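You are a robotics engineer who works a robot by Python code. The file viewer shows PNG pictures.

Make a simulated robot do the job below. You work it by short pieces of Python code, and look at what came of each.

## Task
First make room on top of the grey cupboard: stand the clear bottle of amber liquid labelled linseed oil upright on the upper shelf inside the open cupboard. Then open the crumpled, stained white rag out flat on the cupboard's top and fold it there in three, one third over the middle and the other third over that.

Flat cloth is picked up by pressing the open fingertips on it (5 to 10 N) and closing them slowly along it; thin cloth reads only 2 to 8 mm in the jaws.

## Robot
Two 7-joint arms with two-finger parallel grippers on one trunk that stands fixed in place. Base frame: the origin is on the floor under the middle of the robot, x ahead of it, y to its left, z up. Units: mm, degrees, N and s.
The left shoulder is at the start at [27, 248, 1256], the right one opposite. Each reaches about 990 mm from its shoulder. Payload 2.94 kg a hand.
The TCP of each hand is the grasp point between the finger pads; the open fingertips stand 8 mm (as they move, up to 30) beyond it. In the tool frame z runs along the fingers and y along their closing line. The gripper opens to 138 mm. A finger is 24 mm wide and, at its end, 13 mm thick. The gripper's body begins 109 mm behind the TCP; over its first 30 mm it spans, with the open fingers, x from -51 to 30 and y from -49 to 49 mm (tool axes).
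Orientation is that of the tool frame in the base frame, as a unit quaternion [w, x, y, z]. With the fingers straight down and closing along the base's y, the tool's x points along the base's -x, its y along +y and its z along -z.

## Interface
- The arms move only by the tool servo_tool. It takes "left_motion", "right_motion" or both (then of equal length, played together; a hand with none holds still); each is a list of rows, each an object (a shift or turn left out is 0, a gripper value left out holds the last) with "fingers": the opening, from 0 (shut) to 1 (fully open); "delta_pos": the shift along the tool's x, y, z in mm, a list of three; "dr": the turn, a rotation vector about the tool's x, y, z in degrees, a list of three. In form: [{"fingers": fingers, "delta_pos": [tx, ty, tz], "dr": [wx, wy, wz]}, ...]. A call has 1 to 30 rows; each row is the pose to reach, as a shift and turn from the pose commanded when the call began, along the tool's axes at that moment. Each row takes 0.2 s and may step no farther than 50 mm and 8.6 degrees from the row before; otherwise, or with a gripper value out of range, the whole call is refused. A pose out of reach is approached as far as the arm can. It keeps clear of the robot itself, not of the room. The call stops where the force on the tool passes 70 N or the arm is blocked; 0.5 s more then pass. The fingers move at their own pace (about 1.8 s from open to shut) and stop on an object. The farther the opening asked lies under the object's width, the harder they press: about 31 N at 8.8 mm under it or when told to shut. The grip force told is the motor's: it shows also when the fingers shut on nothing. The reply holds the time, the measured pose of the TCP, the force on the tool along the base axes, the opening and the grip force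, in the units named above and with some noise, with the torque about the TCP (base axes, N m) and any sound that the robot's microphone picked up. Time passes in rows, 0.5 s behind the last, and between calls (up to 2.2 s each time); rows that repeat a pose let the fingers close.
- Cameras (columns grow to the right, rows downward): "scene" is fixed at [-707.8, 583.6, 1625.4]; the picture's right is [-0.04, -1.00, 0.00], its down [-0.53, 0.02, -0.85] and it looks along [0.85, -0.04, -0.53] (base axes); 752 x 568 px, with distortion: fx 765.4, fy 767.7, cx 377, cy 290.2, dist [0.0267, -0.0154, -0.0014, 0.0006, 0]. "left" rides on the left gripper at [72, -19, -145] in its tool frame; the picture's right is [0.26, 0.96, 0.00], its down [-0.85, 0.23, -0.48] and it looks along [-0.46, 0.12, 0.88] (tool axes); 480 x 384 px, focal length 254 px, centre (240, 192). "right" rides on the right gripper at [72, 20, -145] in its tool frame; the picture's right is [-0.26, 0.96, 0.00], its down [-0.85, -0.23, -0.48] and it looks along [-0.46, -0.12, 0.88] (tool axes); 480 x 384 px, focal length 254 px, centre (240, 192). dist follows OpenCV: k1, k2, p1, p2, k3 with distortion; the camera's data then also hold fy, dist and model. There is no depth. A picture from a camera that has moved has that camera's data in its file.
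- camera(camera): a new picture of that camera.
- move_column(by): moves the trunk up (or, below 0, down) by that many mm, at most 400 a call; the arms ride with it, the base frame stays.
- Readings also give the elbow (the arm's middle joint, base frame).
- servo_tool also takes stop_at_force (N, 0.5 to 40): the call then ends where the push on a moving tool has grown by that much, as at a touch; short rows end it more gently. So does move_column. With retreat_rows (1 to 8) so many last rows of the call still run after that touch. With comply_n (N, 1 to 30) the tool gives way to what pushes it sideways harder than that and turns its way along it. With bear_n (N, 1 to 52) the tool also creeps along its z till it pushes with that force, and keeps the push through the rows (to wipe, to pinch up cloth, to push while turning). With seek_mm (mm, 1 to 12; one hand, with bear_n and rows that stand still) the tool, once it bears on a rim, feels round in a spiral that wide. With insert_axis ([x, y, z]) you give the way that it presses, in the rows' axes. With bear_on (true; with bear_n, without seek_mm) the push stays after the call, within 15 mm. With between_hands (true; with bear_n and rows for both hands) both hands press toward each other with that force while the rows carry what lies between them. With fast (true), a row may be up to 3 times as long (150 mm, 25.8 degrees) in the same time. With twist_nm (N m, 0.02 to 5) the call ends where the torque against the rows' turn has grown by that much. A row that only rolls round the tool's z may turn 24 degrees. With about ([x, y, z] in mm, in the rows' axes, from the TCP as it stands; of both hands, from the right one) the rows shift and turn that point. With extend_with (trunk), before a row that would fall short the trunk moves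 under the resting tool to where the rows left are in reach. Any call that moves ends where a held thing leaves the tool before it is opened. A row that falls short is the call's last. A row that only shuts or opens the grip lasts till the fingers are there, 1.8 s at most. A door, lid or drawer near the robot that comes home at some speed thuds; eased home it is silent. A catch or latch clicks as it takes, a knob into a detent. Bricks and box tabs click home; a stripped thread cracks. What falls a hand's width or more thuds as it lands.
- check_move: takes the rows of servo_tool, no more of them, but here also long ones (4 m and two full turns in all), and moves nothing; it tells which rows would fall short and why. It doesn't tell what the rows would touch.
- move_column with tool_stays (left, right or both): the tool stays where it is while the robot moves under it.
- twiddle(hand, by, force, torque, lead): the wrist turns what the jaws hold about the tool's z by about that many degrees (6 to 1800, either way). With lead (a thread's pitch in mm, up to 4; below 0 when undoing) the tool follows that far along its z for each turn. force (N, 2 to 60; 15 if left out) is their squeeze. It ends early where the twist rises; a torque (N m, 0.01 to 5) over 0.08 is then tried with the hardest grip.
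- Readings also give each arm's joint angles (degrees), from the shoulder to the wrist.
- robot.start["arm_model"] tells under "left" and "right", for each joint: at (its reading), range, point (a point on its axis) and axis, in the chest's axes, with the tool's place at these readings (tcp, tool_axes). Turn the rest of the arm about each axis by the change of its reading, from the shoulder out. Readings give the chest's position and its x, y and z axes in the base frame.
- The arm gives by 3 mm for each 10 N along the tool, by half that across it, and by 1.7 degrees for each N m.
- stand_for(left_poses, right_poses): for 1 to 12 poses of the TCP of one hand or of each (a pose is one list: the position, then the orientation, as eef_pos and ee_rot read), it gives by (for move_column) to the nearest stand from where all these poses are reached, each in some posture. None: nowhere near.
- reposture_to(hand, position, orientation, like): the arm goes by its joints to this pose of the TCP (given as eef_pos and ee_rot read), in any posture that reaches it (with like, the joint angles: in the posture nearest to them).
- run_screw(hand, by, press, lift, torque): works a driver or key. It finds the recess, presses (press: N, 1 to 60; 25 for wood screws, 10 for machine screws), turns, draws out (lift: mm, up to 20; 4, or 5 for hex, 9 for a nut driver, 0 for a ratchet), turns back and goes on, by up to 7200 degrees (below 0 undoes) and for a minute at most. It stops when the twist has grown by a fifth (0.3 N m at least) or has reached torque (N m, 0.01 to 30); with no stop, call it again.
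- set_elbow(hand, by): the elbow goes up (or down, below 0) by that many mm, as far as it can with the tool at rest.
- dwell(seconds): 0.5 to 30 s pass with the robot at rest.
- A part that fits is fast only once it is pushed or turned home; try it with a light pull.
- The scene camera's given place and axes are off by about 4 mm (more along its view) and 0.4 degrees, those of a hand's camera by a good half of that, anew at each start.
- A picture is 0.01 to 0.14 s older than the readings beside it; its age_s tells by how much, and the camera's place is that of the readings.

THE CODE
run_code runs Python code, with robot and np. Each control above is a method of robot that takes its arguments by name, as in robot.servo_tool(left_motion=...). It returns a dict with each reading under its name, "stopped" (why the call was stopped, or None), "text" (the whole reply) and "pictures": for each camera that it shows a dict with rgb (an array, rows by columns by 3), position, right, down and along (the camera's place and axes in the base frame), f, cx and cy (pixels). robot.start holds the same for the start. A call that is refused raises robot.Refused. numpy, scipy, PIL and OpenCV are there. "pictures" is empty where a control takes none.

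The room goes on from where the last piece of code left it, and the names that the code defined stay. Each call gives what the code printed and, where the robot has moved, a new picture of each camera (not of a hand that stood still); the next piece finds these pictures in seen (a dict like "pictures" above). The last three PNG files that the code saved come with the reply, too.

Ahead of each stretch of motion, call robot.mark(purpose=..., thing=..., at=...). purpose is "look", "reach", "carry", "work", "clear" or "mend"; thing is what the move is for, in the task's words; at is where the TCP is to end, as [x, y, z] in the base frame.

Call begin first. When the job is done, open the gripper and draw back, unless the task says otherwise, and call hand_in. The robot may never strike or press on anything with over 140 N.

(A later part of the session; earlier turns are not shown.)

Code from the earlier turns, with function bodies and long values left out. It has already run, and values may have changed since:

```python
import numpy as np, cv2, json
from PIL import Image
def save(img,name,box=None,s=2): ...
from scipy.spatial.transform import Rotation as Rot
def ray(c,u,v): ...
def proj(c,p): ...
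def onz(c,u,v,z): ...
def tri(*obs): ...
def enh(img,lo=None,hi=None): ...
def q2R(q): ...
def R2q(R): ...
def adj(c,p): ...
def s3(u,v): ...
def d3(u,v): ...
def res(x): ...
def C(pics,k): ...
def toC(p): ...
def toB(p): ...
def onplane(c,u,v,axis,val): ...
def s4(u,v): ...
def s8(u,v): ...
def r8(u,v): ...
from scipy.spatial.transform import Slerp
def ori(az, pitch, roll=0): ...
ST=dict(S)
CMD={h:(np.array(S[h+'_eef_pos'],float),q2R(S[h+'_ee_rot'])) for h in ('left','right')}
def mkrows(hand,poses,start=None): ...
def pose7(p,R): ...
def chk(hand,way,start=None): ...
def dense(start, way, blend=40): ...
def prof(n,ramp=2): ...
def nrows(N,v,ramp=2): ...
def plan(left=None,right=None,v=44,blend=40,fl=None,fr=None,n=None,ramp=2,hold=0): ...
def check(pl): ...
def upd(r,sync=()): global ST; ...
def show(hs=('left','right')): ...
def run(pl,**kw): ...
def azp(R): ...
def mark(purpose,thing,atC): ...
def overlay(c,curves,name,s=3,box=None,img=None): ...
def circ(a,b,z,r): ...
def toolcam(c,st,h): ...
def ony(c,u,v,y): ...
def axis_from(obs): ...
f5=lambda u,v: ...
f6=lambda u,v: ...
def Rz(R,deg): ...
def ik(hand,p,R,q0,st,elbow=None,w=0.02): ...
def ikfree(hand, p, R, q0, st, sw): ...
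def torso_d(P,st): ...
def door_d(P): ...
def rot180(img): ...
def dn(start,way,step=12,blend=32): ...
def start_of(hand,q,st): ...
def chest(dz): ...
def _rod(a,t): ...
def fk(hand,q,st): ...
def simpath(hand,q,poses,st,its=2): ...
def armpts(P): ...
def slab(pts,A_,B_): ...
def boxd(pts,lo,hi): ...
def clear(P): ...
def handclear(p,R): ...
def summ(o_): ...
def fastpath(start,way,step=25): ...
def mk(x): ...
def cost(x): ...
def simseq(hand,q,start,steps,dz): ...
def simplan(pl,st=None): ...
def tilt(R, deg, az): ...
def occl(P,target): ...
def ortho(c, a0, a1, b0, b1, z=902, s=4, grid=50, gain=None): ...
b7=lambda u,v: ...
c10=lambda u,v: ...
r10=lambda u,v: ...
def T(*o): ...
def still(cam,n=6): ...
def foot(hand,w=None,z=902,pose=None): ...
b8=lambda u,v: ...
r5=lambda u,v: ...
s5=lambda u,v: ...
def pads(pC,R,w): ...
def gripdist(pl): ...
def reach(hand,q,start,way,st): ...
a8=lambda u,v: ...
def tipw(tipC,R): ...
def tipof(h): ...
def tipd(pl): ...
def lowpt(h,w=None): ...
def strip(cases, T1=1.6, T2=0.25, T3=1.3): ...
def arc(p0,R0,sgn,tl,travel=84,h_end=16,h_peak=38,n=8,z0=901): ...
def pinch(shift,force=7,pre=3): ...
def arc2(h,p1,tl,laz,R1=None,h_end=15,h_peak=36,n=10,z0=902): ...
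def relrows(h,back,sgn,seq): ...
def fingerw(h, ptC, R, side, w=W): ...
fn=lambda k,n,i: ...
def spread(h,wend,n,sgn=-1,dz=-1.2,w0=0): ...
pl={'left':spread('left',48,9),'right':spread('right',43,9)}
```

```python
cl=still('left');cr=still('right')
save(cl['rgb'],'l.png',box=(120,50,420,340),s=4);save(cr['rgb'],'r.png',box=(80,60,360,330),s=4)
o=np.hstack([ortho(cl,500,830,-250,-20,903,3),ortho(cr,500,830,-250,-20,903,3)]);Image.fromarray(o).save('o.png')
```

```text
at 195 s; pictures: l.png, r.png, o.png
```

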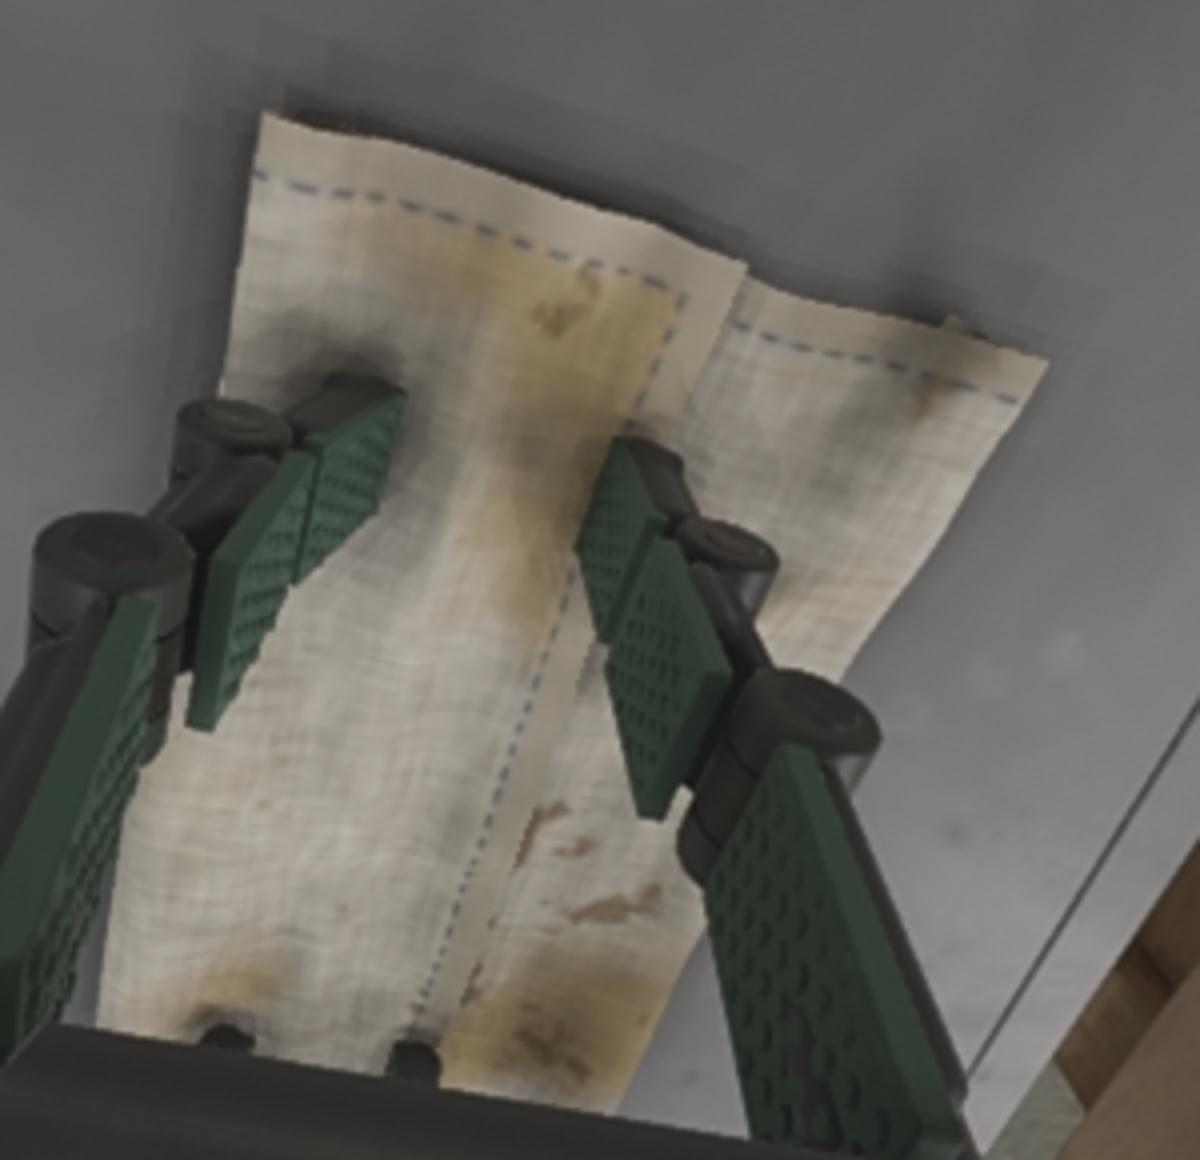

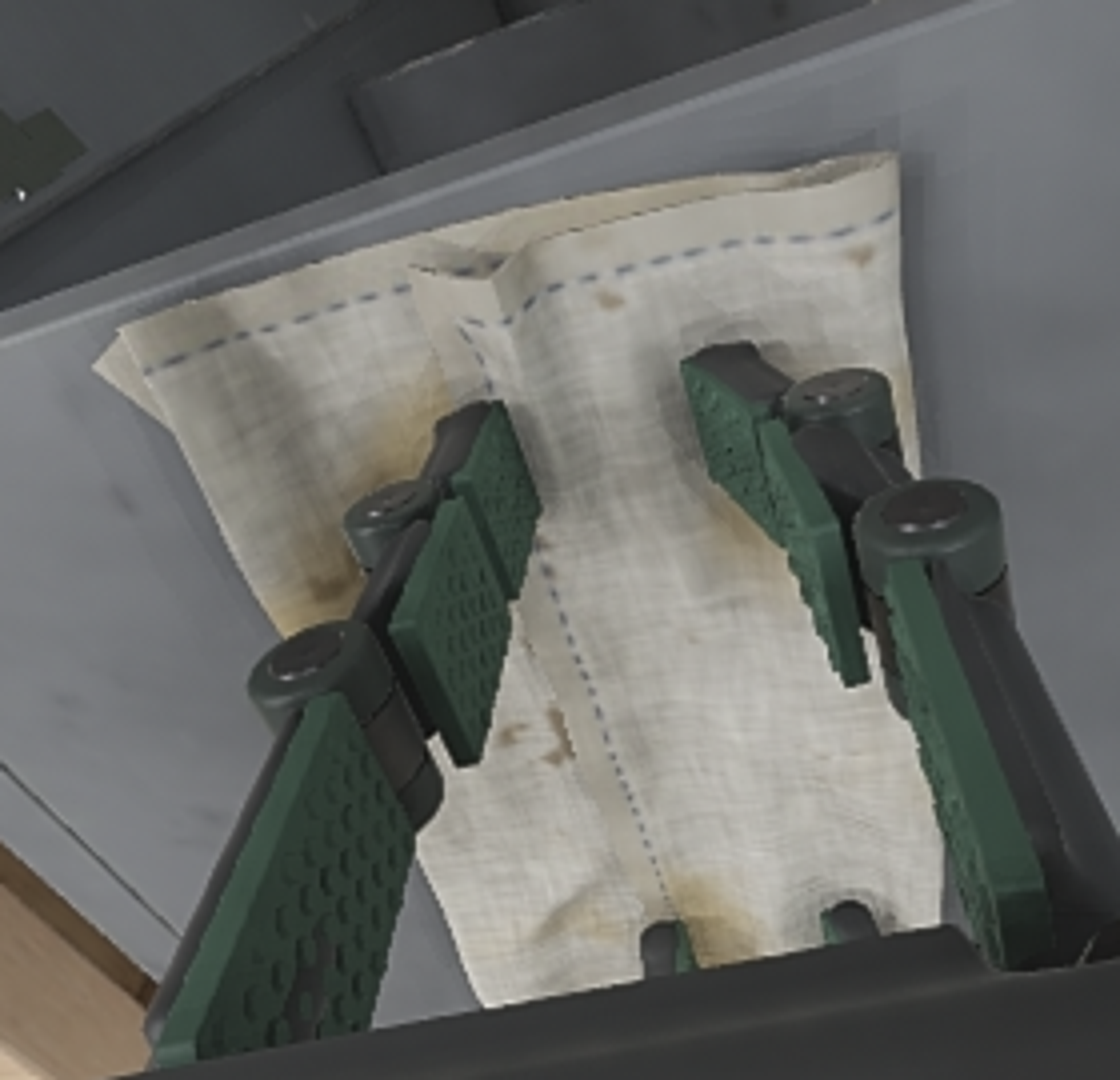

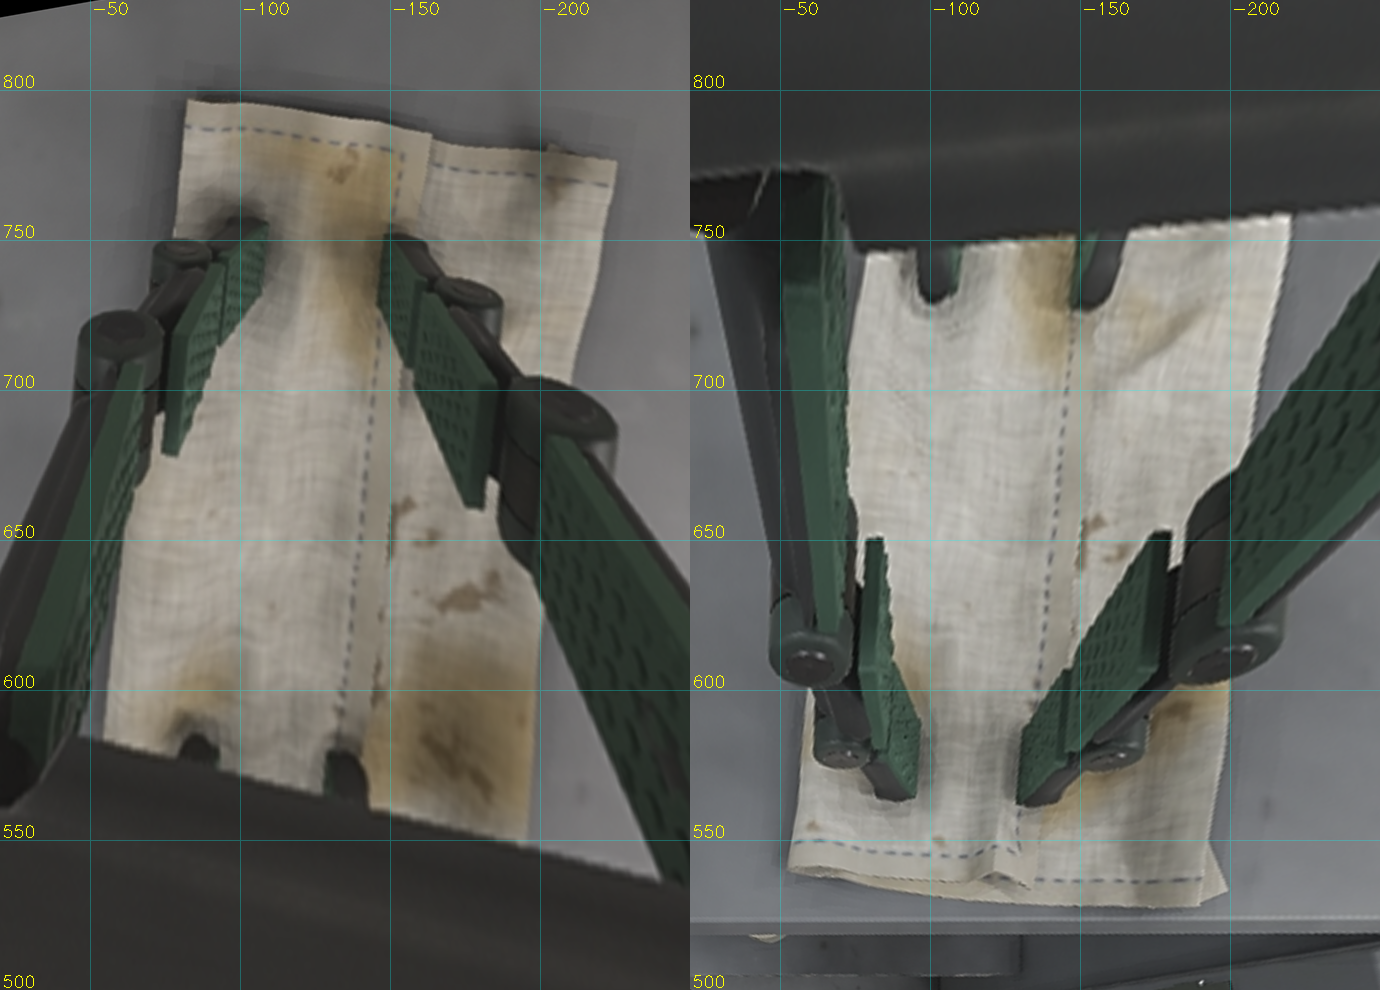

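```python
def levelrows(h,R1,side,n=3,hold=2,dz=0):
    p0,R0=CMD[h]; w=ST[h+'_width']; sg=np.sign(toC(R0[:,1])[1])*side
    loc=np.array([0,sg*(w/2+6),28.5]); piv=p0+R0@loc; sl=Slerp([0,1],Rot.from_matrix([R0,R1])); L=[]
    for k in range(1,n+1):
        R=sl(k/n).as_matrix(); L.append((piv-R@loc+np.array([0,0,dz*k/n]),R,None))
    return L+[L[-1]]*hold
RL6=ori(-186,90);RR6=ori(-4,83)
pl={'left':levelrows('left',RL6,1),'right':levelrows('right',RR6,1)}
print([toC(L[-1][0]) for L in pl.values()])
r=run(pl)
RL7=ori(-187,90);RR7=ori(-7,84)
mark('reach','rag: right edge',(735,-203,966))
pl=plan(left=[(toC(CMD['left'][0])+[0,0,24],RL6),tipw((735,-203,938),RL7)],right=[(toC(CMD['right'][0])+[0,0,24],RR6),tipw((578,-184,938),RR7)],v=22,blend=14)
print(check(pl))
r=run(pl)
upd({},['left','right'])
print(tipof('left'),tipof('right'))
```

```text
[array([ 744.8, -126.4,  926.8]), array([ 573. , -108.2,  927.6])]
EXTRA ["left joints allow a turn about the tool's z of: [60.0, -270.0]", "right joints allow a turn about the tool's z of: [320.0, -20.0]"]
t 196.3 stopped None chest [  22.6  -22.8 1172.2] [-343.0, 392.0]
left C [ 743.  -126.8  931.1] cmd [ 744.8 -126.4  926.8] (174.0, 90.4, 0.5) F [-1.1 -0.6 11.2] w 48.1 grip 0.2 elbow [ 591.8  198.5 1199.3] q [69.2, 77.8, -61.2, 98.3, 92.2, -87.0, -105.0]
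right C [ 573.4 -110.4  931.1] cmd [ 573.  -108.2  927.6] (-4.2, 83.1, -0.4) F [-0.9 -1.2 12.6] w 43.2 grip 0.6 elbow [ 251.9 -289.3 1218.7] q [108.9, -7.9, -81.9, 43.5, -81.3, 78.5, -148.3]
(7, 'every row is in reach')
EXTRA ["left joints allow a turn about the tool's z of: [60.0, -270.0]", "right joints allow a turn about the tool's z of: [320.0, -20.0]"]
t 198.6 stopped None chest [  24.3  -23.6 1173.1] [-343.0, 392.0]
left C [ 732.6 -201.7  964.2] cmd [ 735. -203.  967.] (173.2, 90.2, -0.2) F [-0.5  0.4 -0.1] w 47.9 grip 0.1 elbow [ 596.3  129.  1199.2] q [76.4, 67.8, -60.9, 90.6, 91.6, -93.8, -102.6]
right C [ 575.5 -183.8  965.2] cmd [ 575.  -183.6  966.8] (-7.1, 84.1, 0.0) F [-0.5 -0.4  0.6] w 42.8 grip 0.0 elbow [ 236.1 -336.1 1235.9] q [108.6, -0.3, -81.0, 45.0, -80.0, 81.6, -151.2]
[ 732.7 -201.6  935.2] [ 578.5 -184.1  936.4]
at 199 s; pictures: scene, right, left
```

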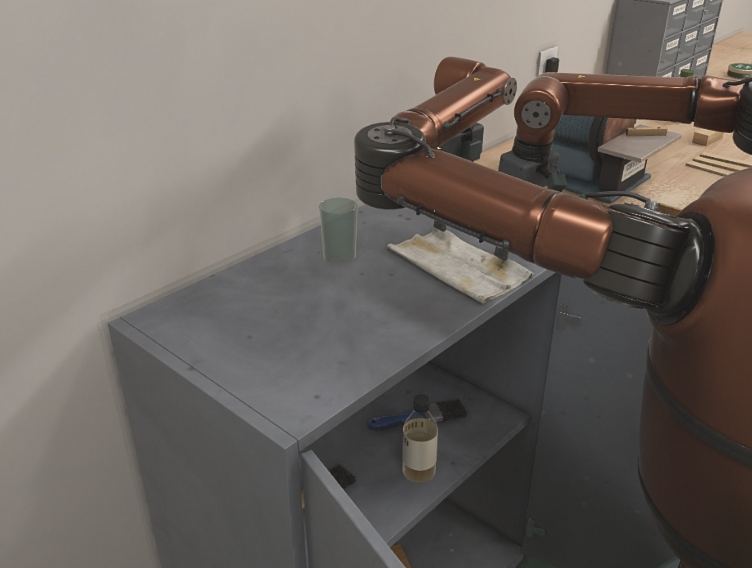

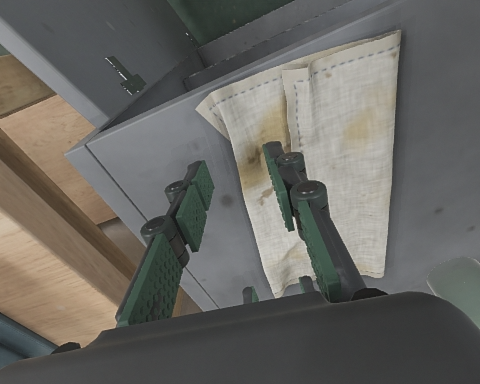

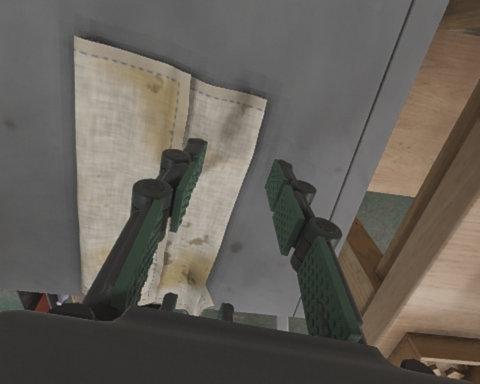

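```python
cl0,cr0=cl,cr
cl=still('left');cr=still('right');cs=still('scene')
save(cl['rgb'],'l.png',box=(50,20,320,340),s=4);save(cr['rgb'],'r.png',box=(170,15,420,320),s=4)
o=np.hstack([ortho(cl,500,830,-250,-20,903,3),ortho(cr,500,830,-250,-20,903,3)]);Image.fromarray(o).save('o.png')
```

```text
at 199 s; pictures: l.png, r.png, o.png
```

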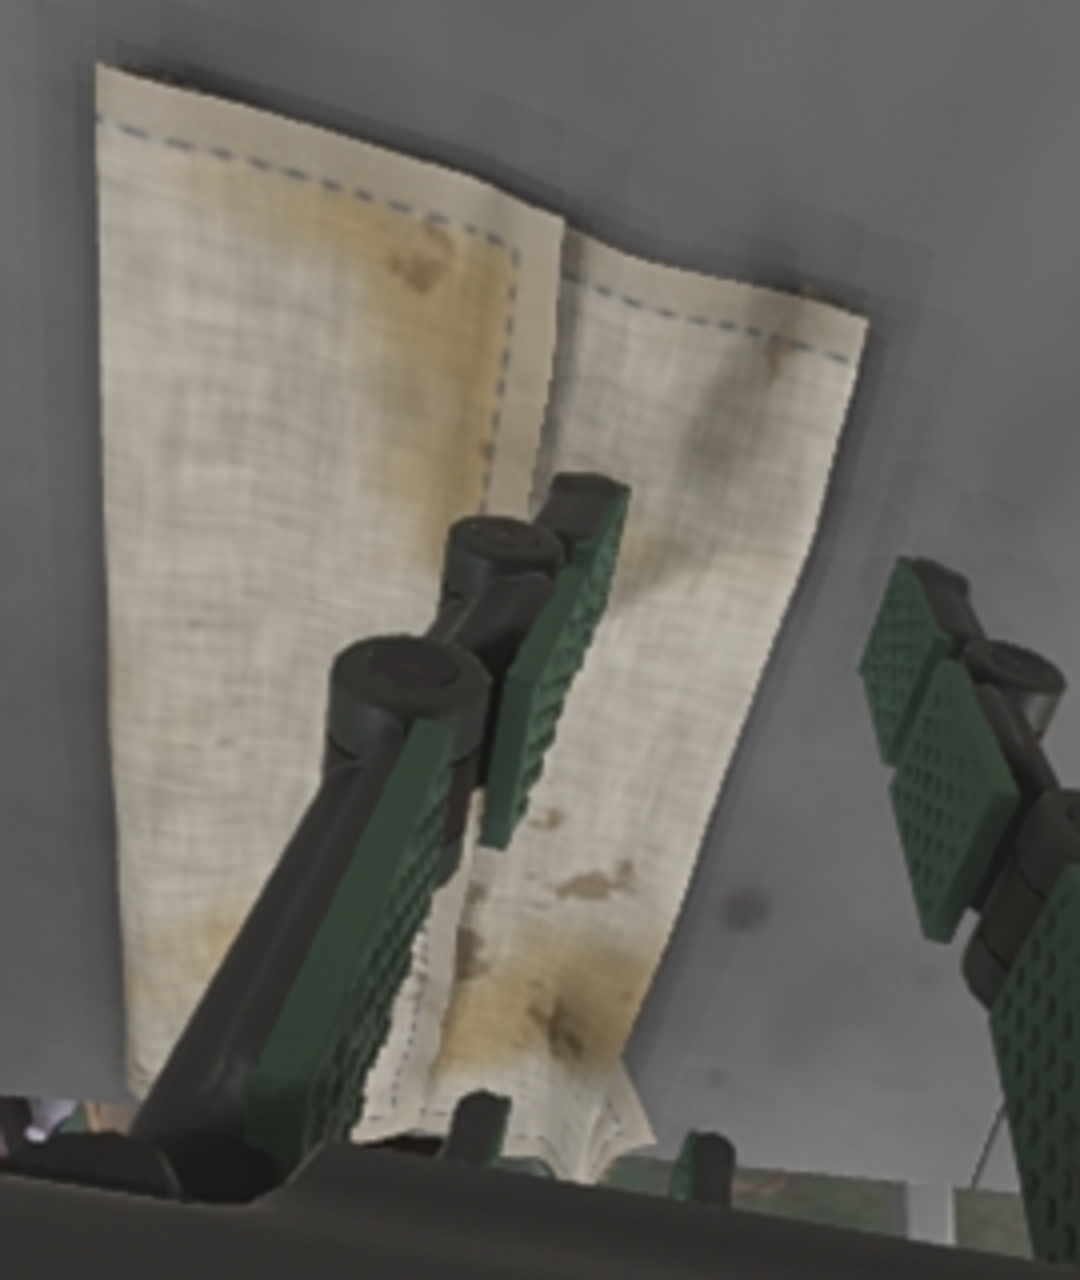

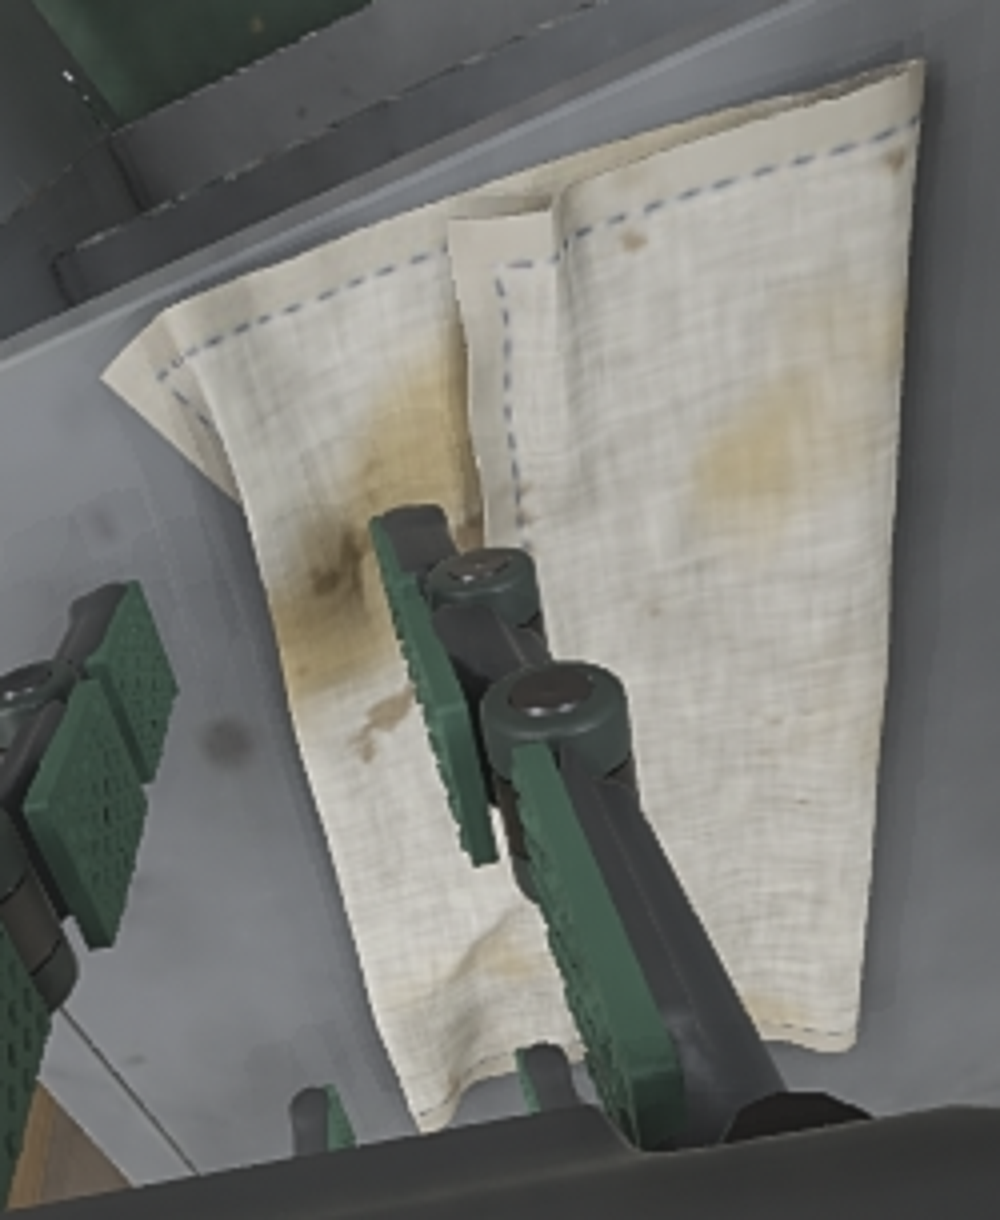

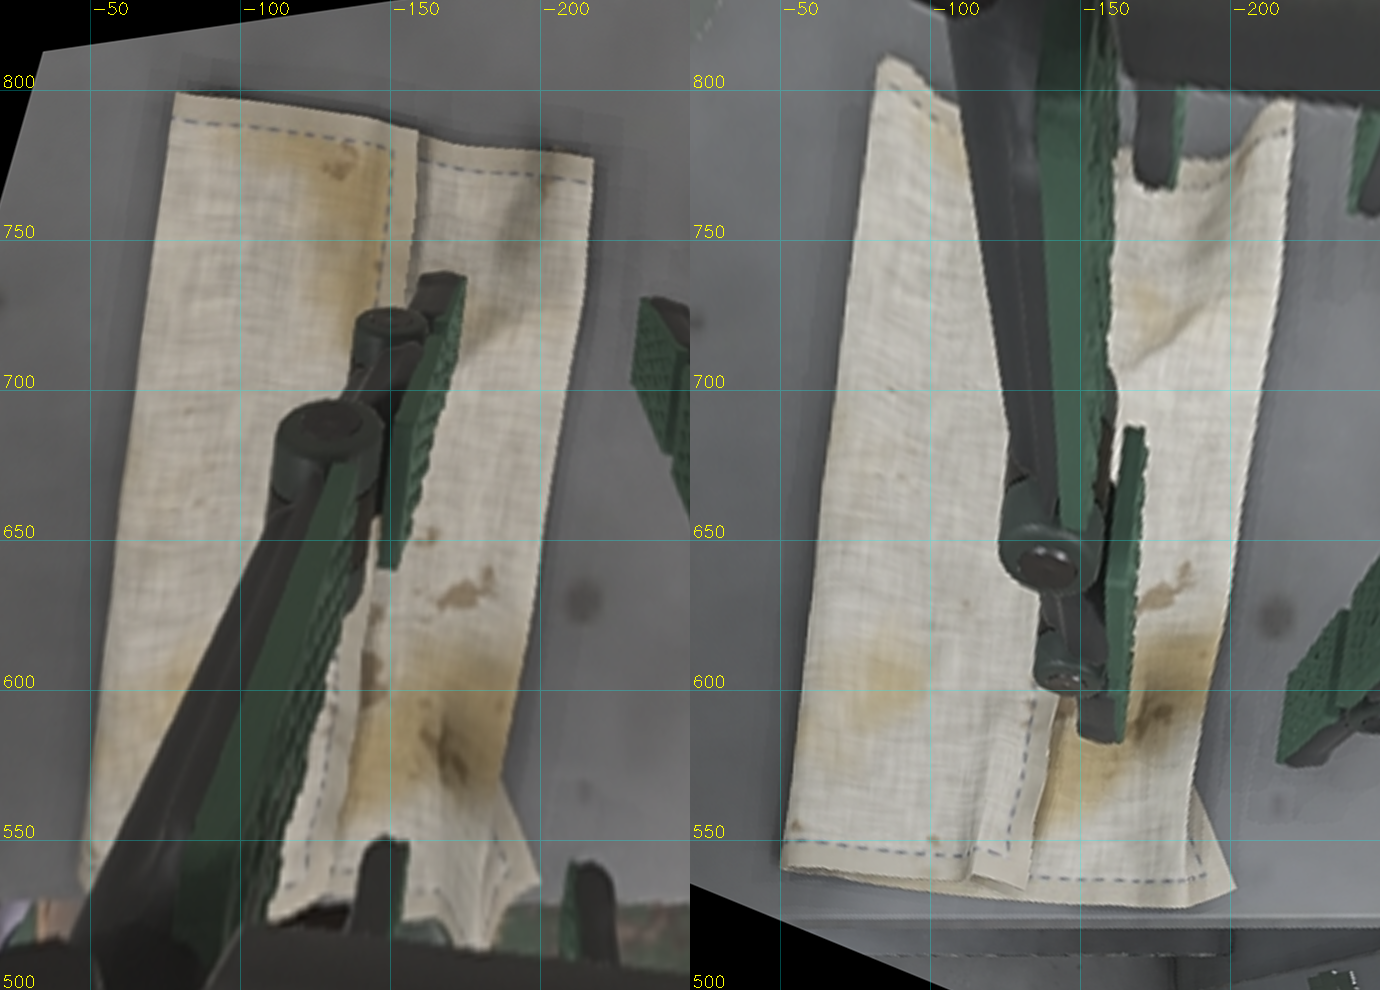

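```python
L_=lambda u,v:(cl,50+u/4,20+v/4); R_=lambda u,v:(cr,170+u/4,15+v/4); L0=lambda u,v:(cl0,120+u/4,50+v/4); R0_=lambda u,v:(cr0,80+u/4,60+v/4)
pts={'far fold':[L_(97,63),R_(850,1048)],'far flap':[L_(564,217),L0(747,264)],'far crest':[L_(868,318),L0(1048,358)],'far crest2':[L_(868,318),R_(430,1130)],'far A':[L_(808,290),L0(953,316)],
'near fold':[R_(923,60),R0_(899,152)],'near flap':[R_(447,221),R0_(408,265)],'near crease':[R_(551,208),R0_(493,280)],'near crest':[R_(160,312),R0_(120,328)],'near crest2':[R_(160,312),L_(590,1180)],'near A':[R_(102,376),R0_(93,367)],'near A2':[R_(102,376),L_(655,1142)],
'spot':[L_(590,885),R_(388,712)],'spot2':[L_(565,1030),R_(335,578)],'table spot':[L_(745,908),R_(226,742)]}
for k,o in pts.items(): print(k,T(*o))
save(cs['rgb'],'s.png',box=(370,200,560,320),s=6)
```

```text
far fold (array([799.5, -85. , 910.7]), [1.9, 1.9])
far flap (array([ 787.3, -160.4,  910.9]), [0.3, 0.3])
far crest (array([ 779.4, -216.2,  914.4]), [0.3, 0.3])
far crest2 (array([ 779.2, -215.5,  913.8]), [0.7, 0.7])
far A (array([ 781. , -205.6,  899.8]), [0.4, 0.4])
near fold (array([539.3, -52.2, 906.8]), [0.5, 0.5])
near flap (array([ 532.6, -132.1,  906.3]), [0.2, 0.2])
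near crease (array([ 535.8, -116.3,  915.8]), [0.1, 0.1])
near crest (array([ 526.8, -185.2,  908. ]), [0.1, 0.1])
near crest2 (array([ 526.4, -183.3,  910.8]), [1.4, 1.4])
near A (array([ 534.7, -202.7,  898.4]), [0.1, 0.1])
near A2 (array([ 534.3, -200.8,  901.8]), [1.1, 1.1])
spot (array([ 631.3, -175.1,  902.2]), [1.3, 1.3])
spot2 (array([ 588.4, -172.9,  911.3]), [1.6, 1.6])
table spot (array([ 626.2, -215.6,  898.5]), [1.0, 1.0])
at 199 s; pictures: s.png
```

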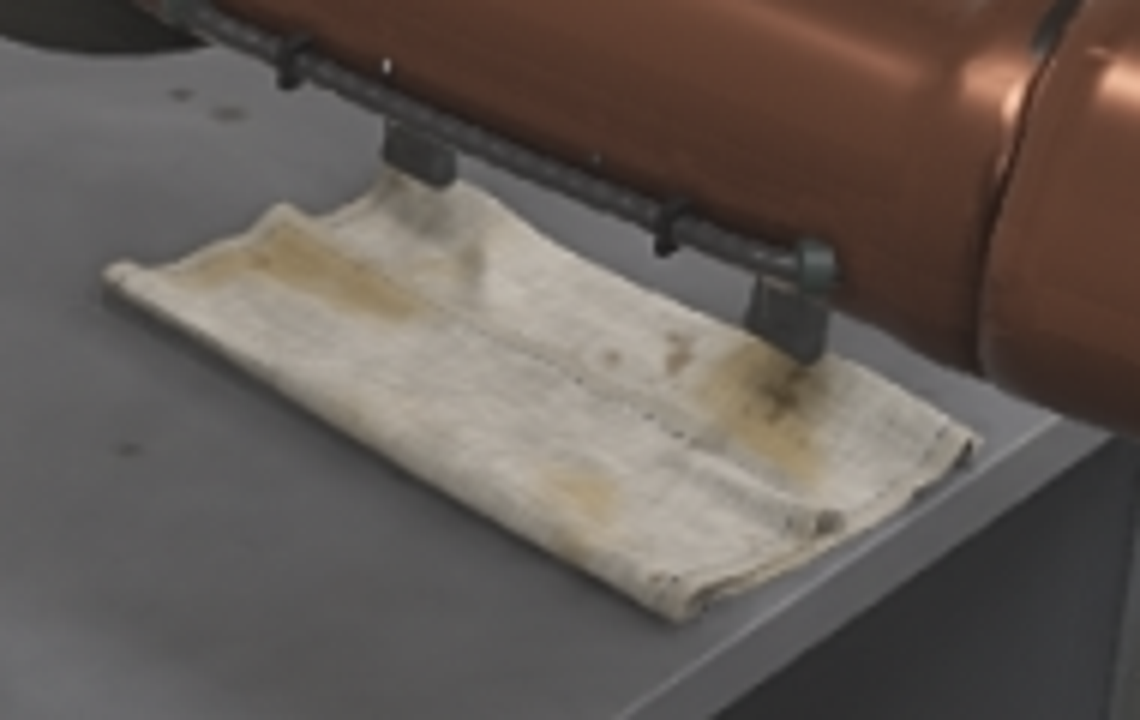

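```python
RL8=ori(-188,90);RR8=ori(-8,84)
mark('reach','rag: right edge',(738,-208,932.5))
pl=plan(left=[tipw((738,-208,920),RL8),tipw((738,-208,903.5),RL8)],right=[tipw((573,-182,920),RR8),tipw((573,-182,904),RR8)],v=9,blend=8,fl=34/138,fr=34/138,hold=1)
print(check(pl))
r=run(pl)
print(tipof('left'),tipof('right'))
cl=still('left');cr=still('right');cs=still('scene')
save(cl['rgb'],'l.png',box=(50,20,370,340),s=3.5);save(cr['rgb'],'r.png',box=(140,15,460,335),s=3.5);save(cs['rgb'],'s.png',box=(370,200,560,320),s=6)
```

```text
(7, 'every row is in reach')
EXTRA ["left joints allow a turn about the tool's z of: [60.0, -270.0]", "right joints allow a turn about the tool's z of: [320.0, -20.0]"]
t 200.2 stopped None chest [  23.1  -22.5 1171.7] [-343.0, 392.0]
left C [ 738.3 -209.9  932.7] cmd [ 738.  -208.   932.5] (171.8, 89.8, -0.1) F [-0.2 -0.5 -0.5] w 33.7 grip 0.1 elbow [ 602.1  123.  1186.3] q [75.2, 66.1, -63.1, 88.8, 90.3, -90.8, -104.7]
right C [ 569.6 -182.2  931.1] cmd [ 570.  -181.6  932.8] (-8.0, 84.1, -0.0) F [ 0.3 -0.  -0.2] w 33.5 grip 0.0 elbow [ 238.6 -342.6 1218.8] q [106.3, -0.4, -82.5, 47.2, -81.3, 79.3, -148.7]
[ 738.2 -209.9  903.7] [ 572.6 -182.6  902.3]
at 200 s; pictures: scene, right, left, l.png, r.png, s.png
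```

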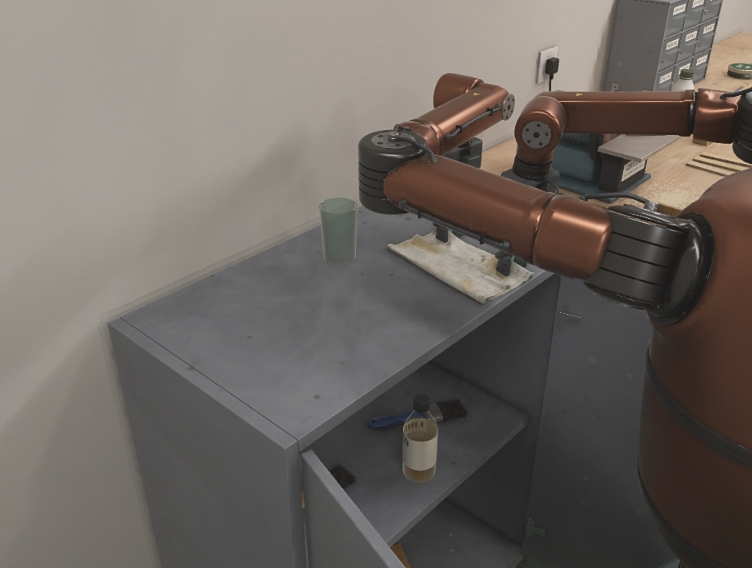

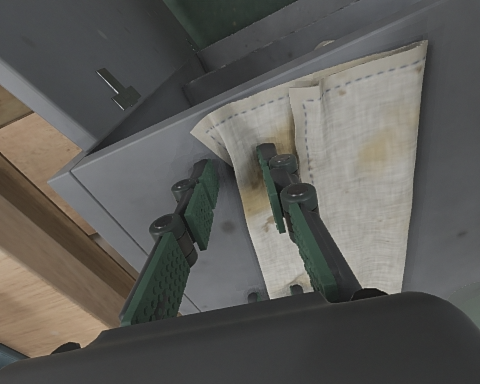

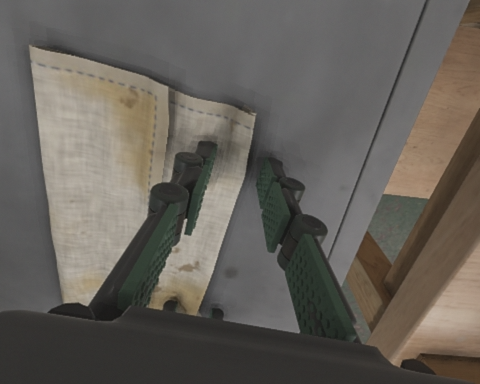

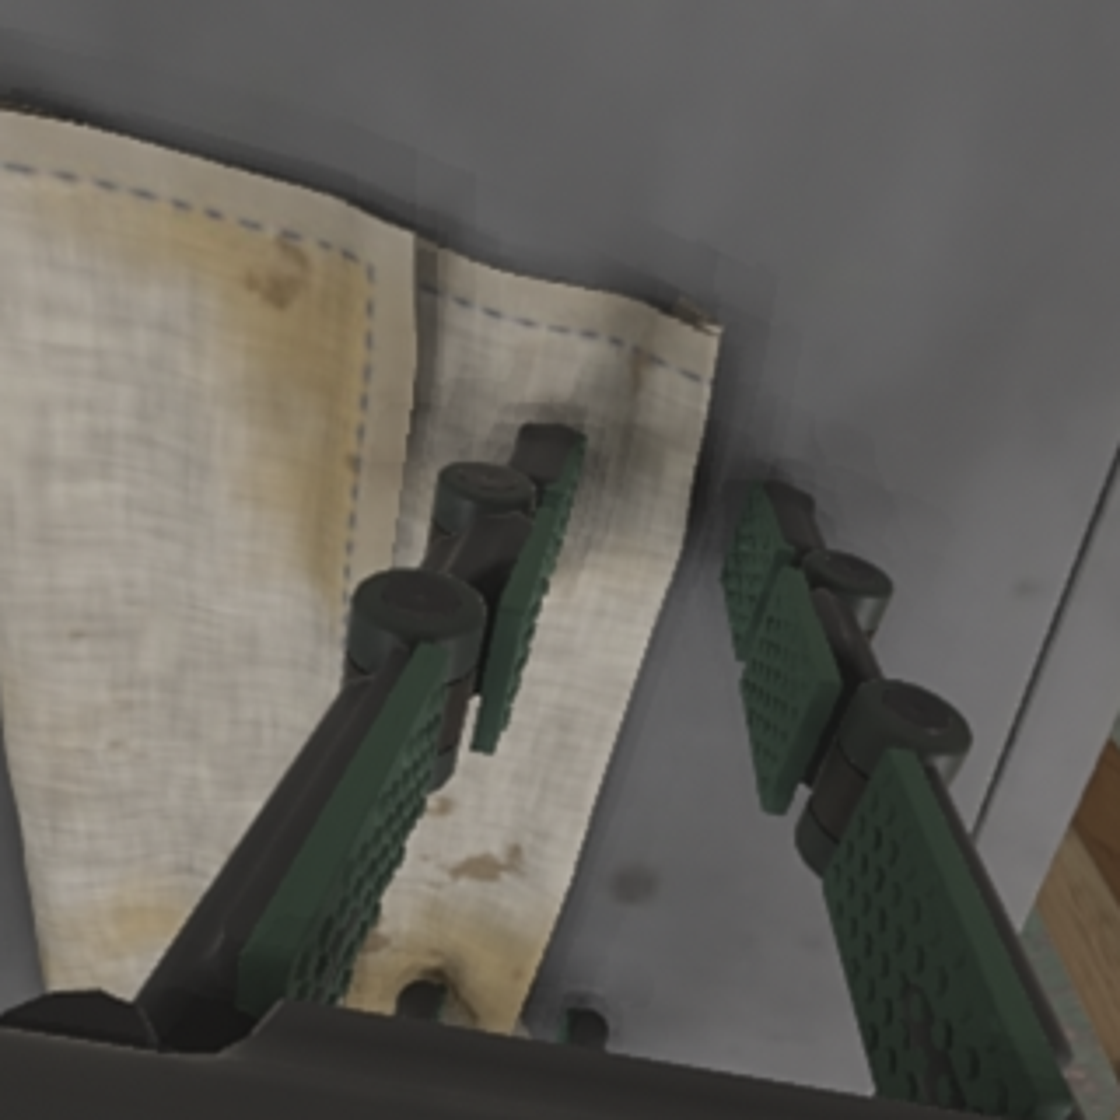

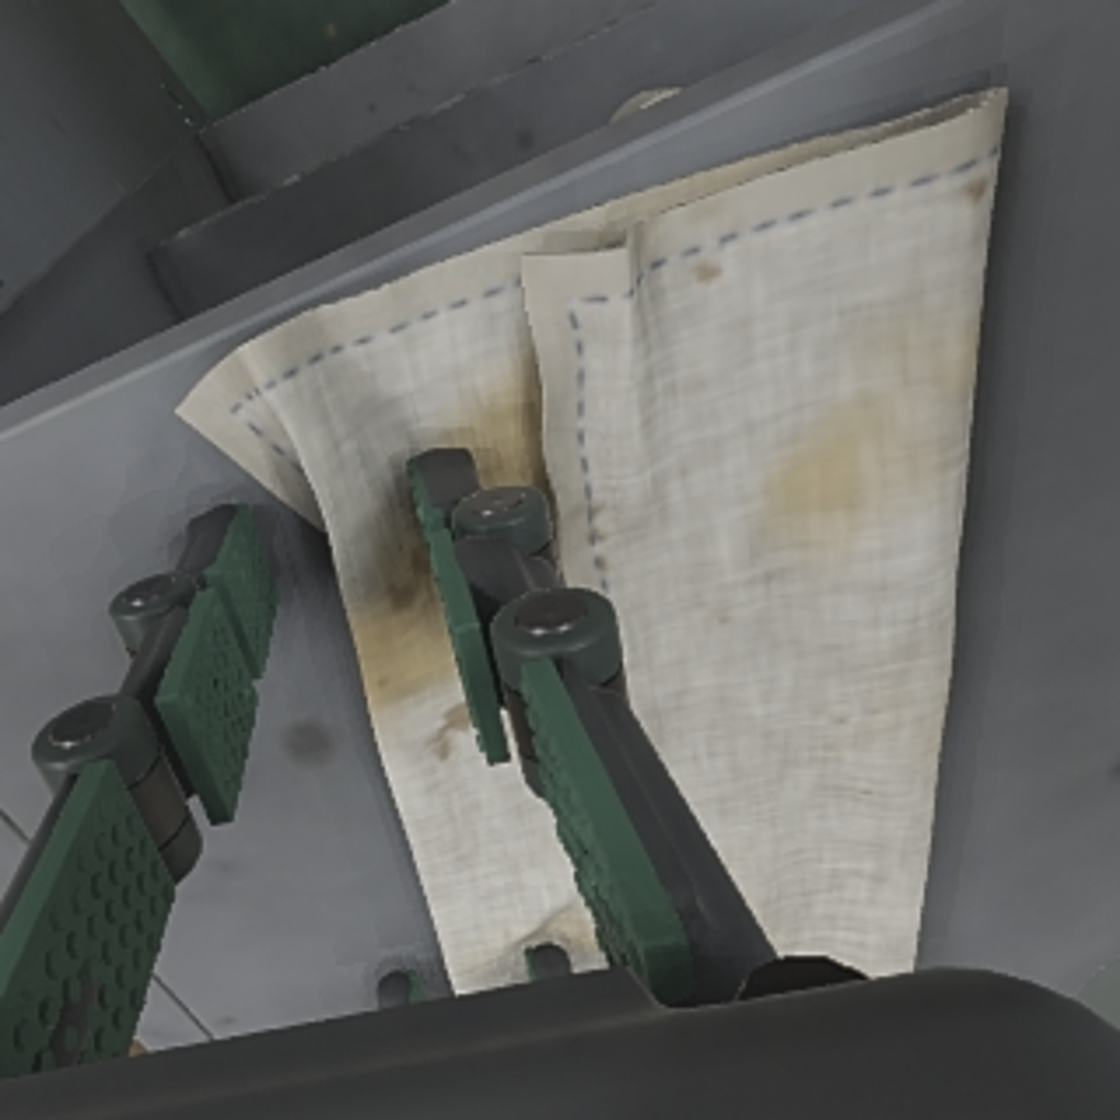

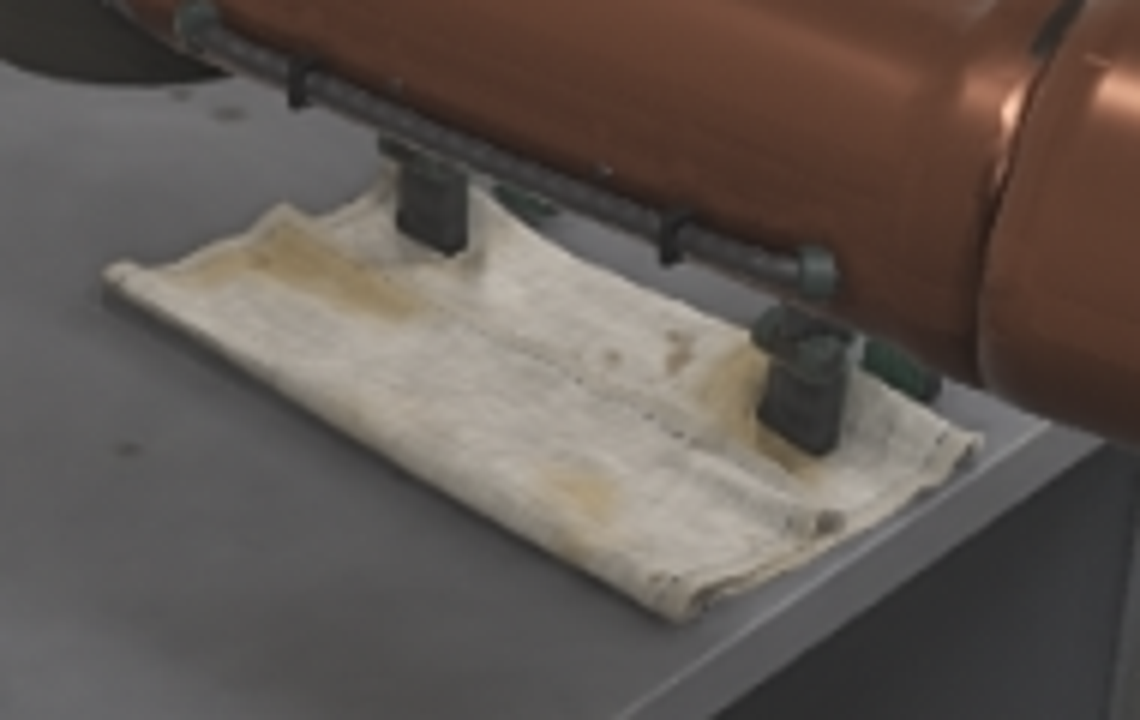

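```python
ub=np.array([np.sin(np.radians(7)),np.cos(np.radians(7)),0])
def rel(h,seq):
    p0=toC(CMD[h][0]); R=CMD[h][1]
    return [(toB(p0+ub*s+np.array([0,0,dz])),R,None if w is None else w/138) for s,dz,w in seq]
seq=[(3,0,None),(6,0.3,26),(9,1,17),(12,2,8),(12.5,2.5,0),(12.5,2.5,0),(12.5,2.5,0),(12.5,2.5,0),(13,6,0),(14,10,0)]
pre={h:tipof(h) for h in ('left','right')}
r=run({h:rel(h,seq) for h in ('left','right')})
print(tipof('left'),tipof('right'))
clA,crA=cl,cr
cl=still('left');cr=still('right');cs=still('scene')
save(cl['rgb'],'l.png',box=(50,20,370,340),s=3.5);save(cr['rgb'],'r.png',box=(140,15,460,335),s=3.5);save(cs['rgb'],'s.png',box=(370,200,560,320),s=6)
```

```text
EXTRA ["left joints allow a turn about the tool's z of: [60.0, -270.0]", "right joints allow a turn about the tool's z of: [320.0, -20.0]"]
t 203.5 stopped None chest [  23.1  -22.4 1171.7] [-343.0, 392.0]
left C [ 739.2 -193.9  942.3] cmd [ 739.7 -194.1  942.5] (171.9, 89.6, -0.0) F [-0.3 -0.4  1. ] w 2.1 grip 14.2 elbow [ 601.8  133.1 1190.9] q [75.0, 68.3, -62.2, 90.2, 91.3, -91.4, -105.3]
right C [ 571.4 -167.9  942.1] cmd [ 571.7 -167.7  942.8] (-8.0, 84.2, 0.1) F [0.1 0.8 8.3] w 1.2 grip 24.8 elbow [ 242.3 -330.3 1221.3] q [107.6, -1.7, -81.8, 46.1, -80.8, 80.1, -148.3]
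[ 739.  -193.9  913.3] [ 574.3 -168.3  913.3]
at 208 s; pictures: scene, right, left, l.png, r.png, s.png
```

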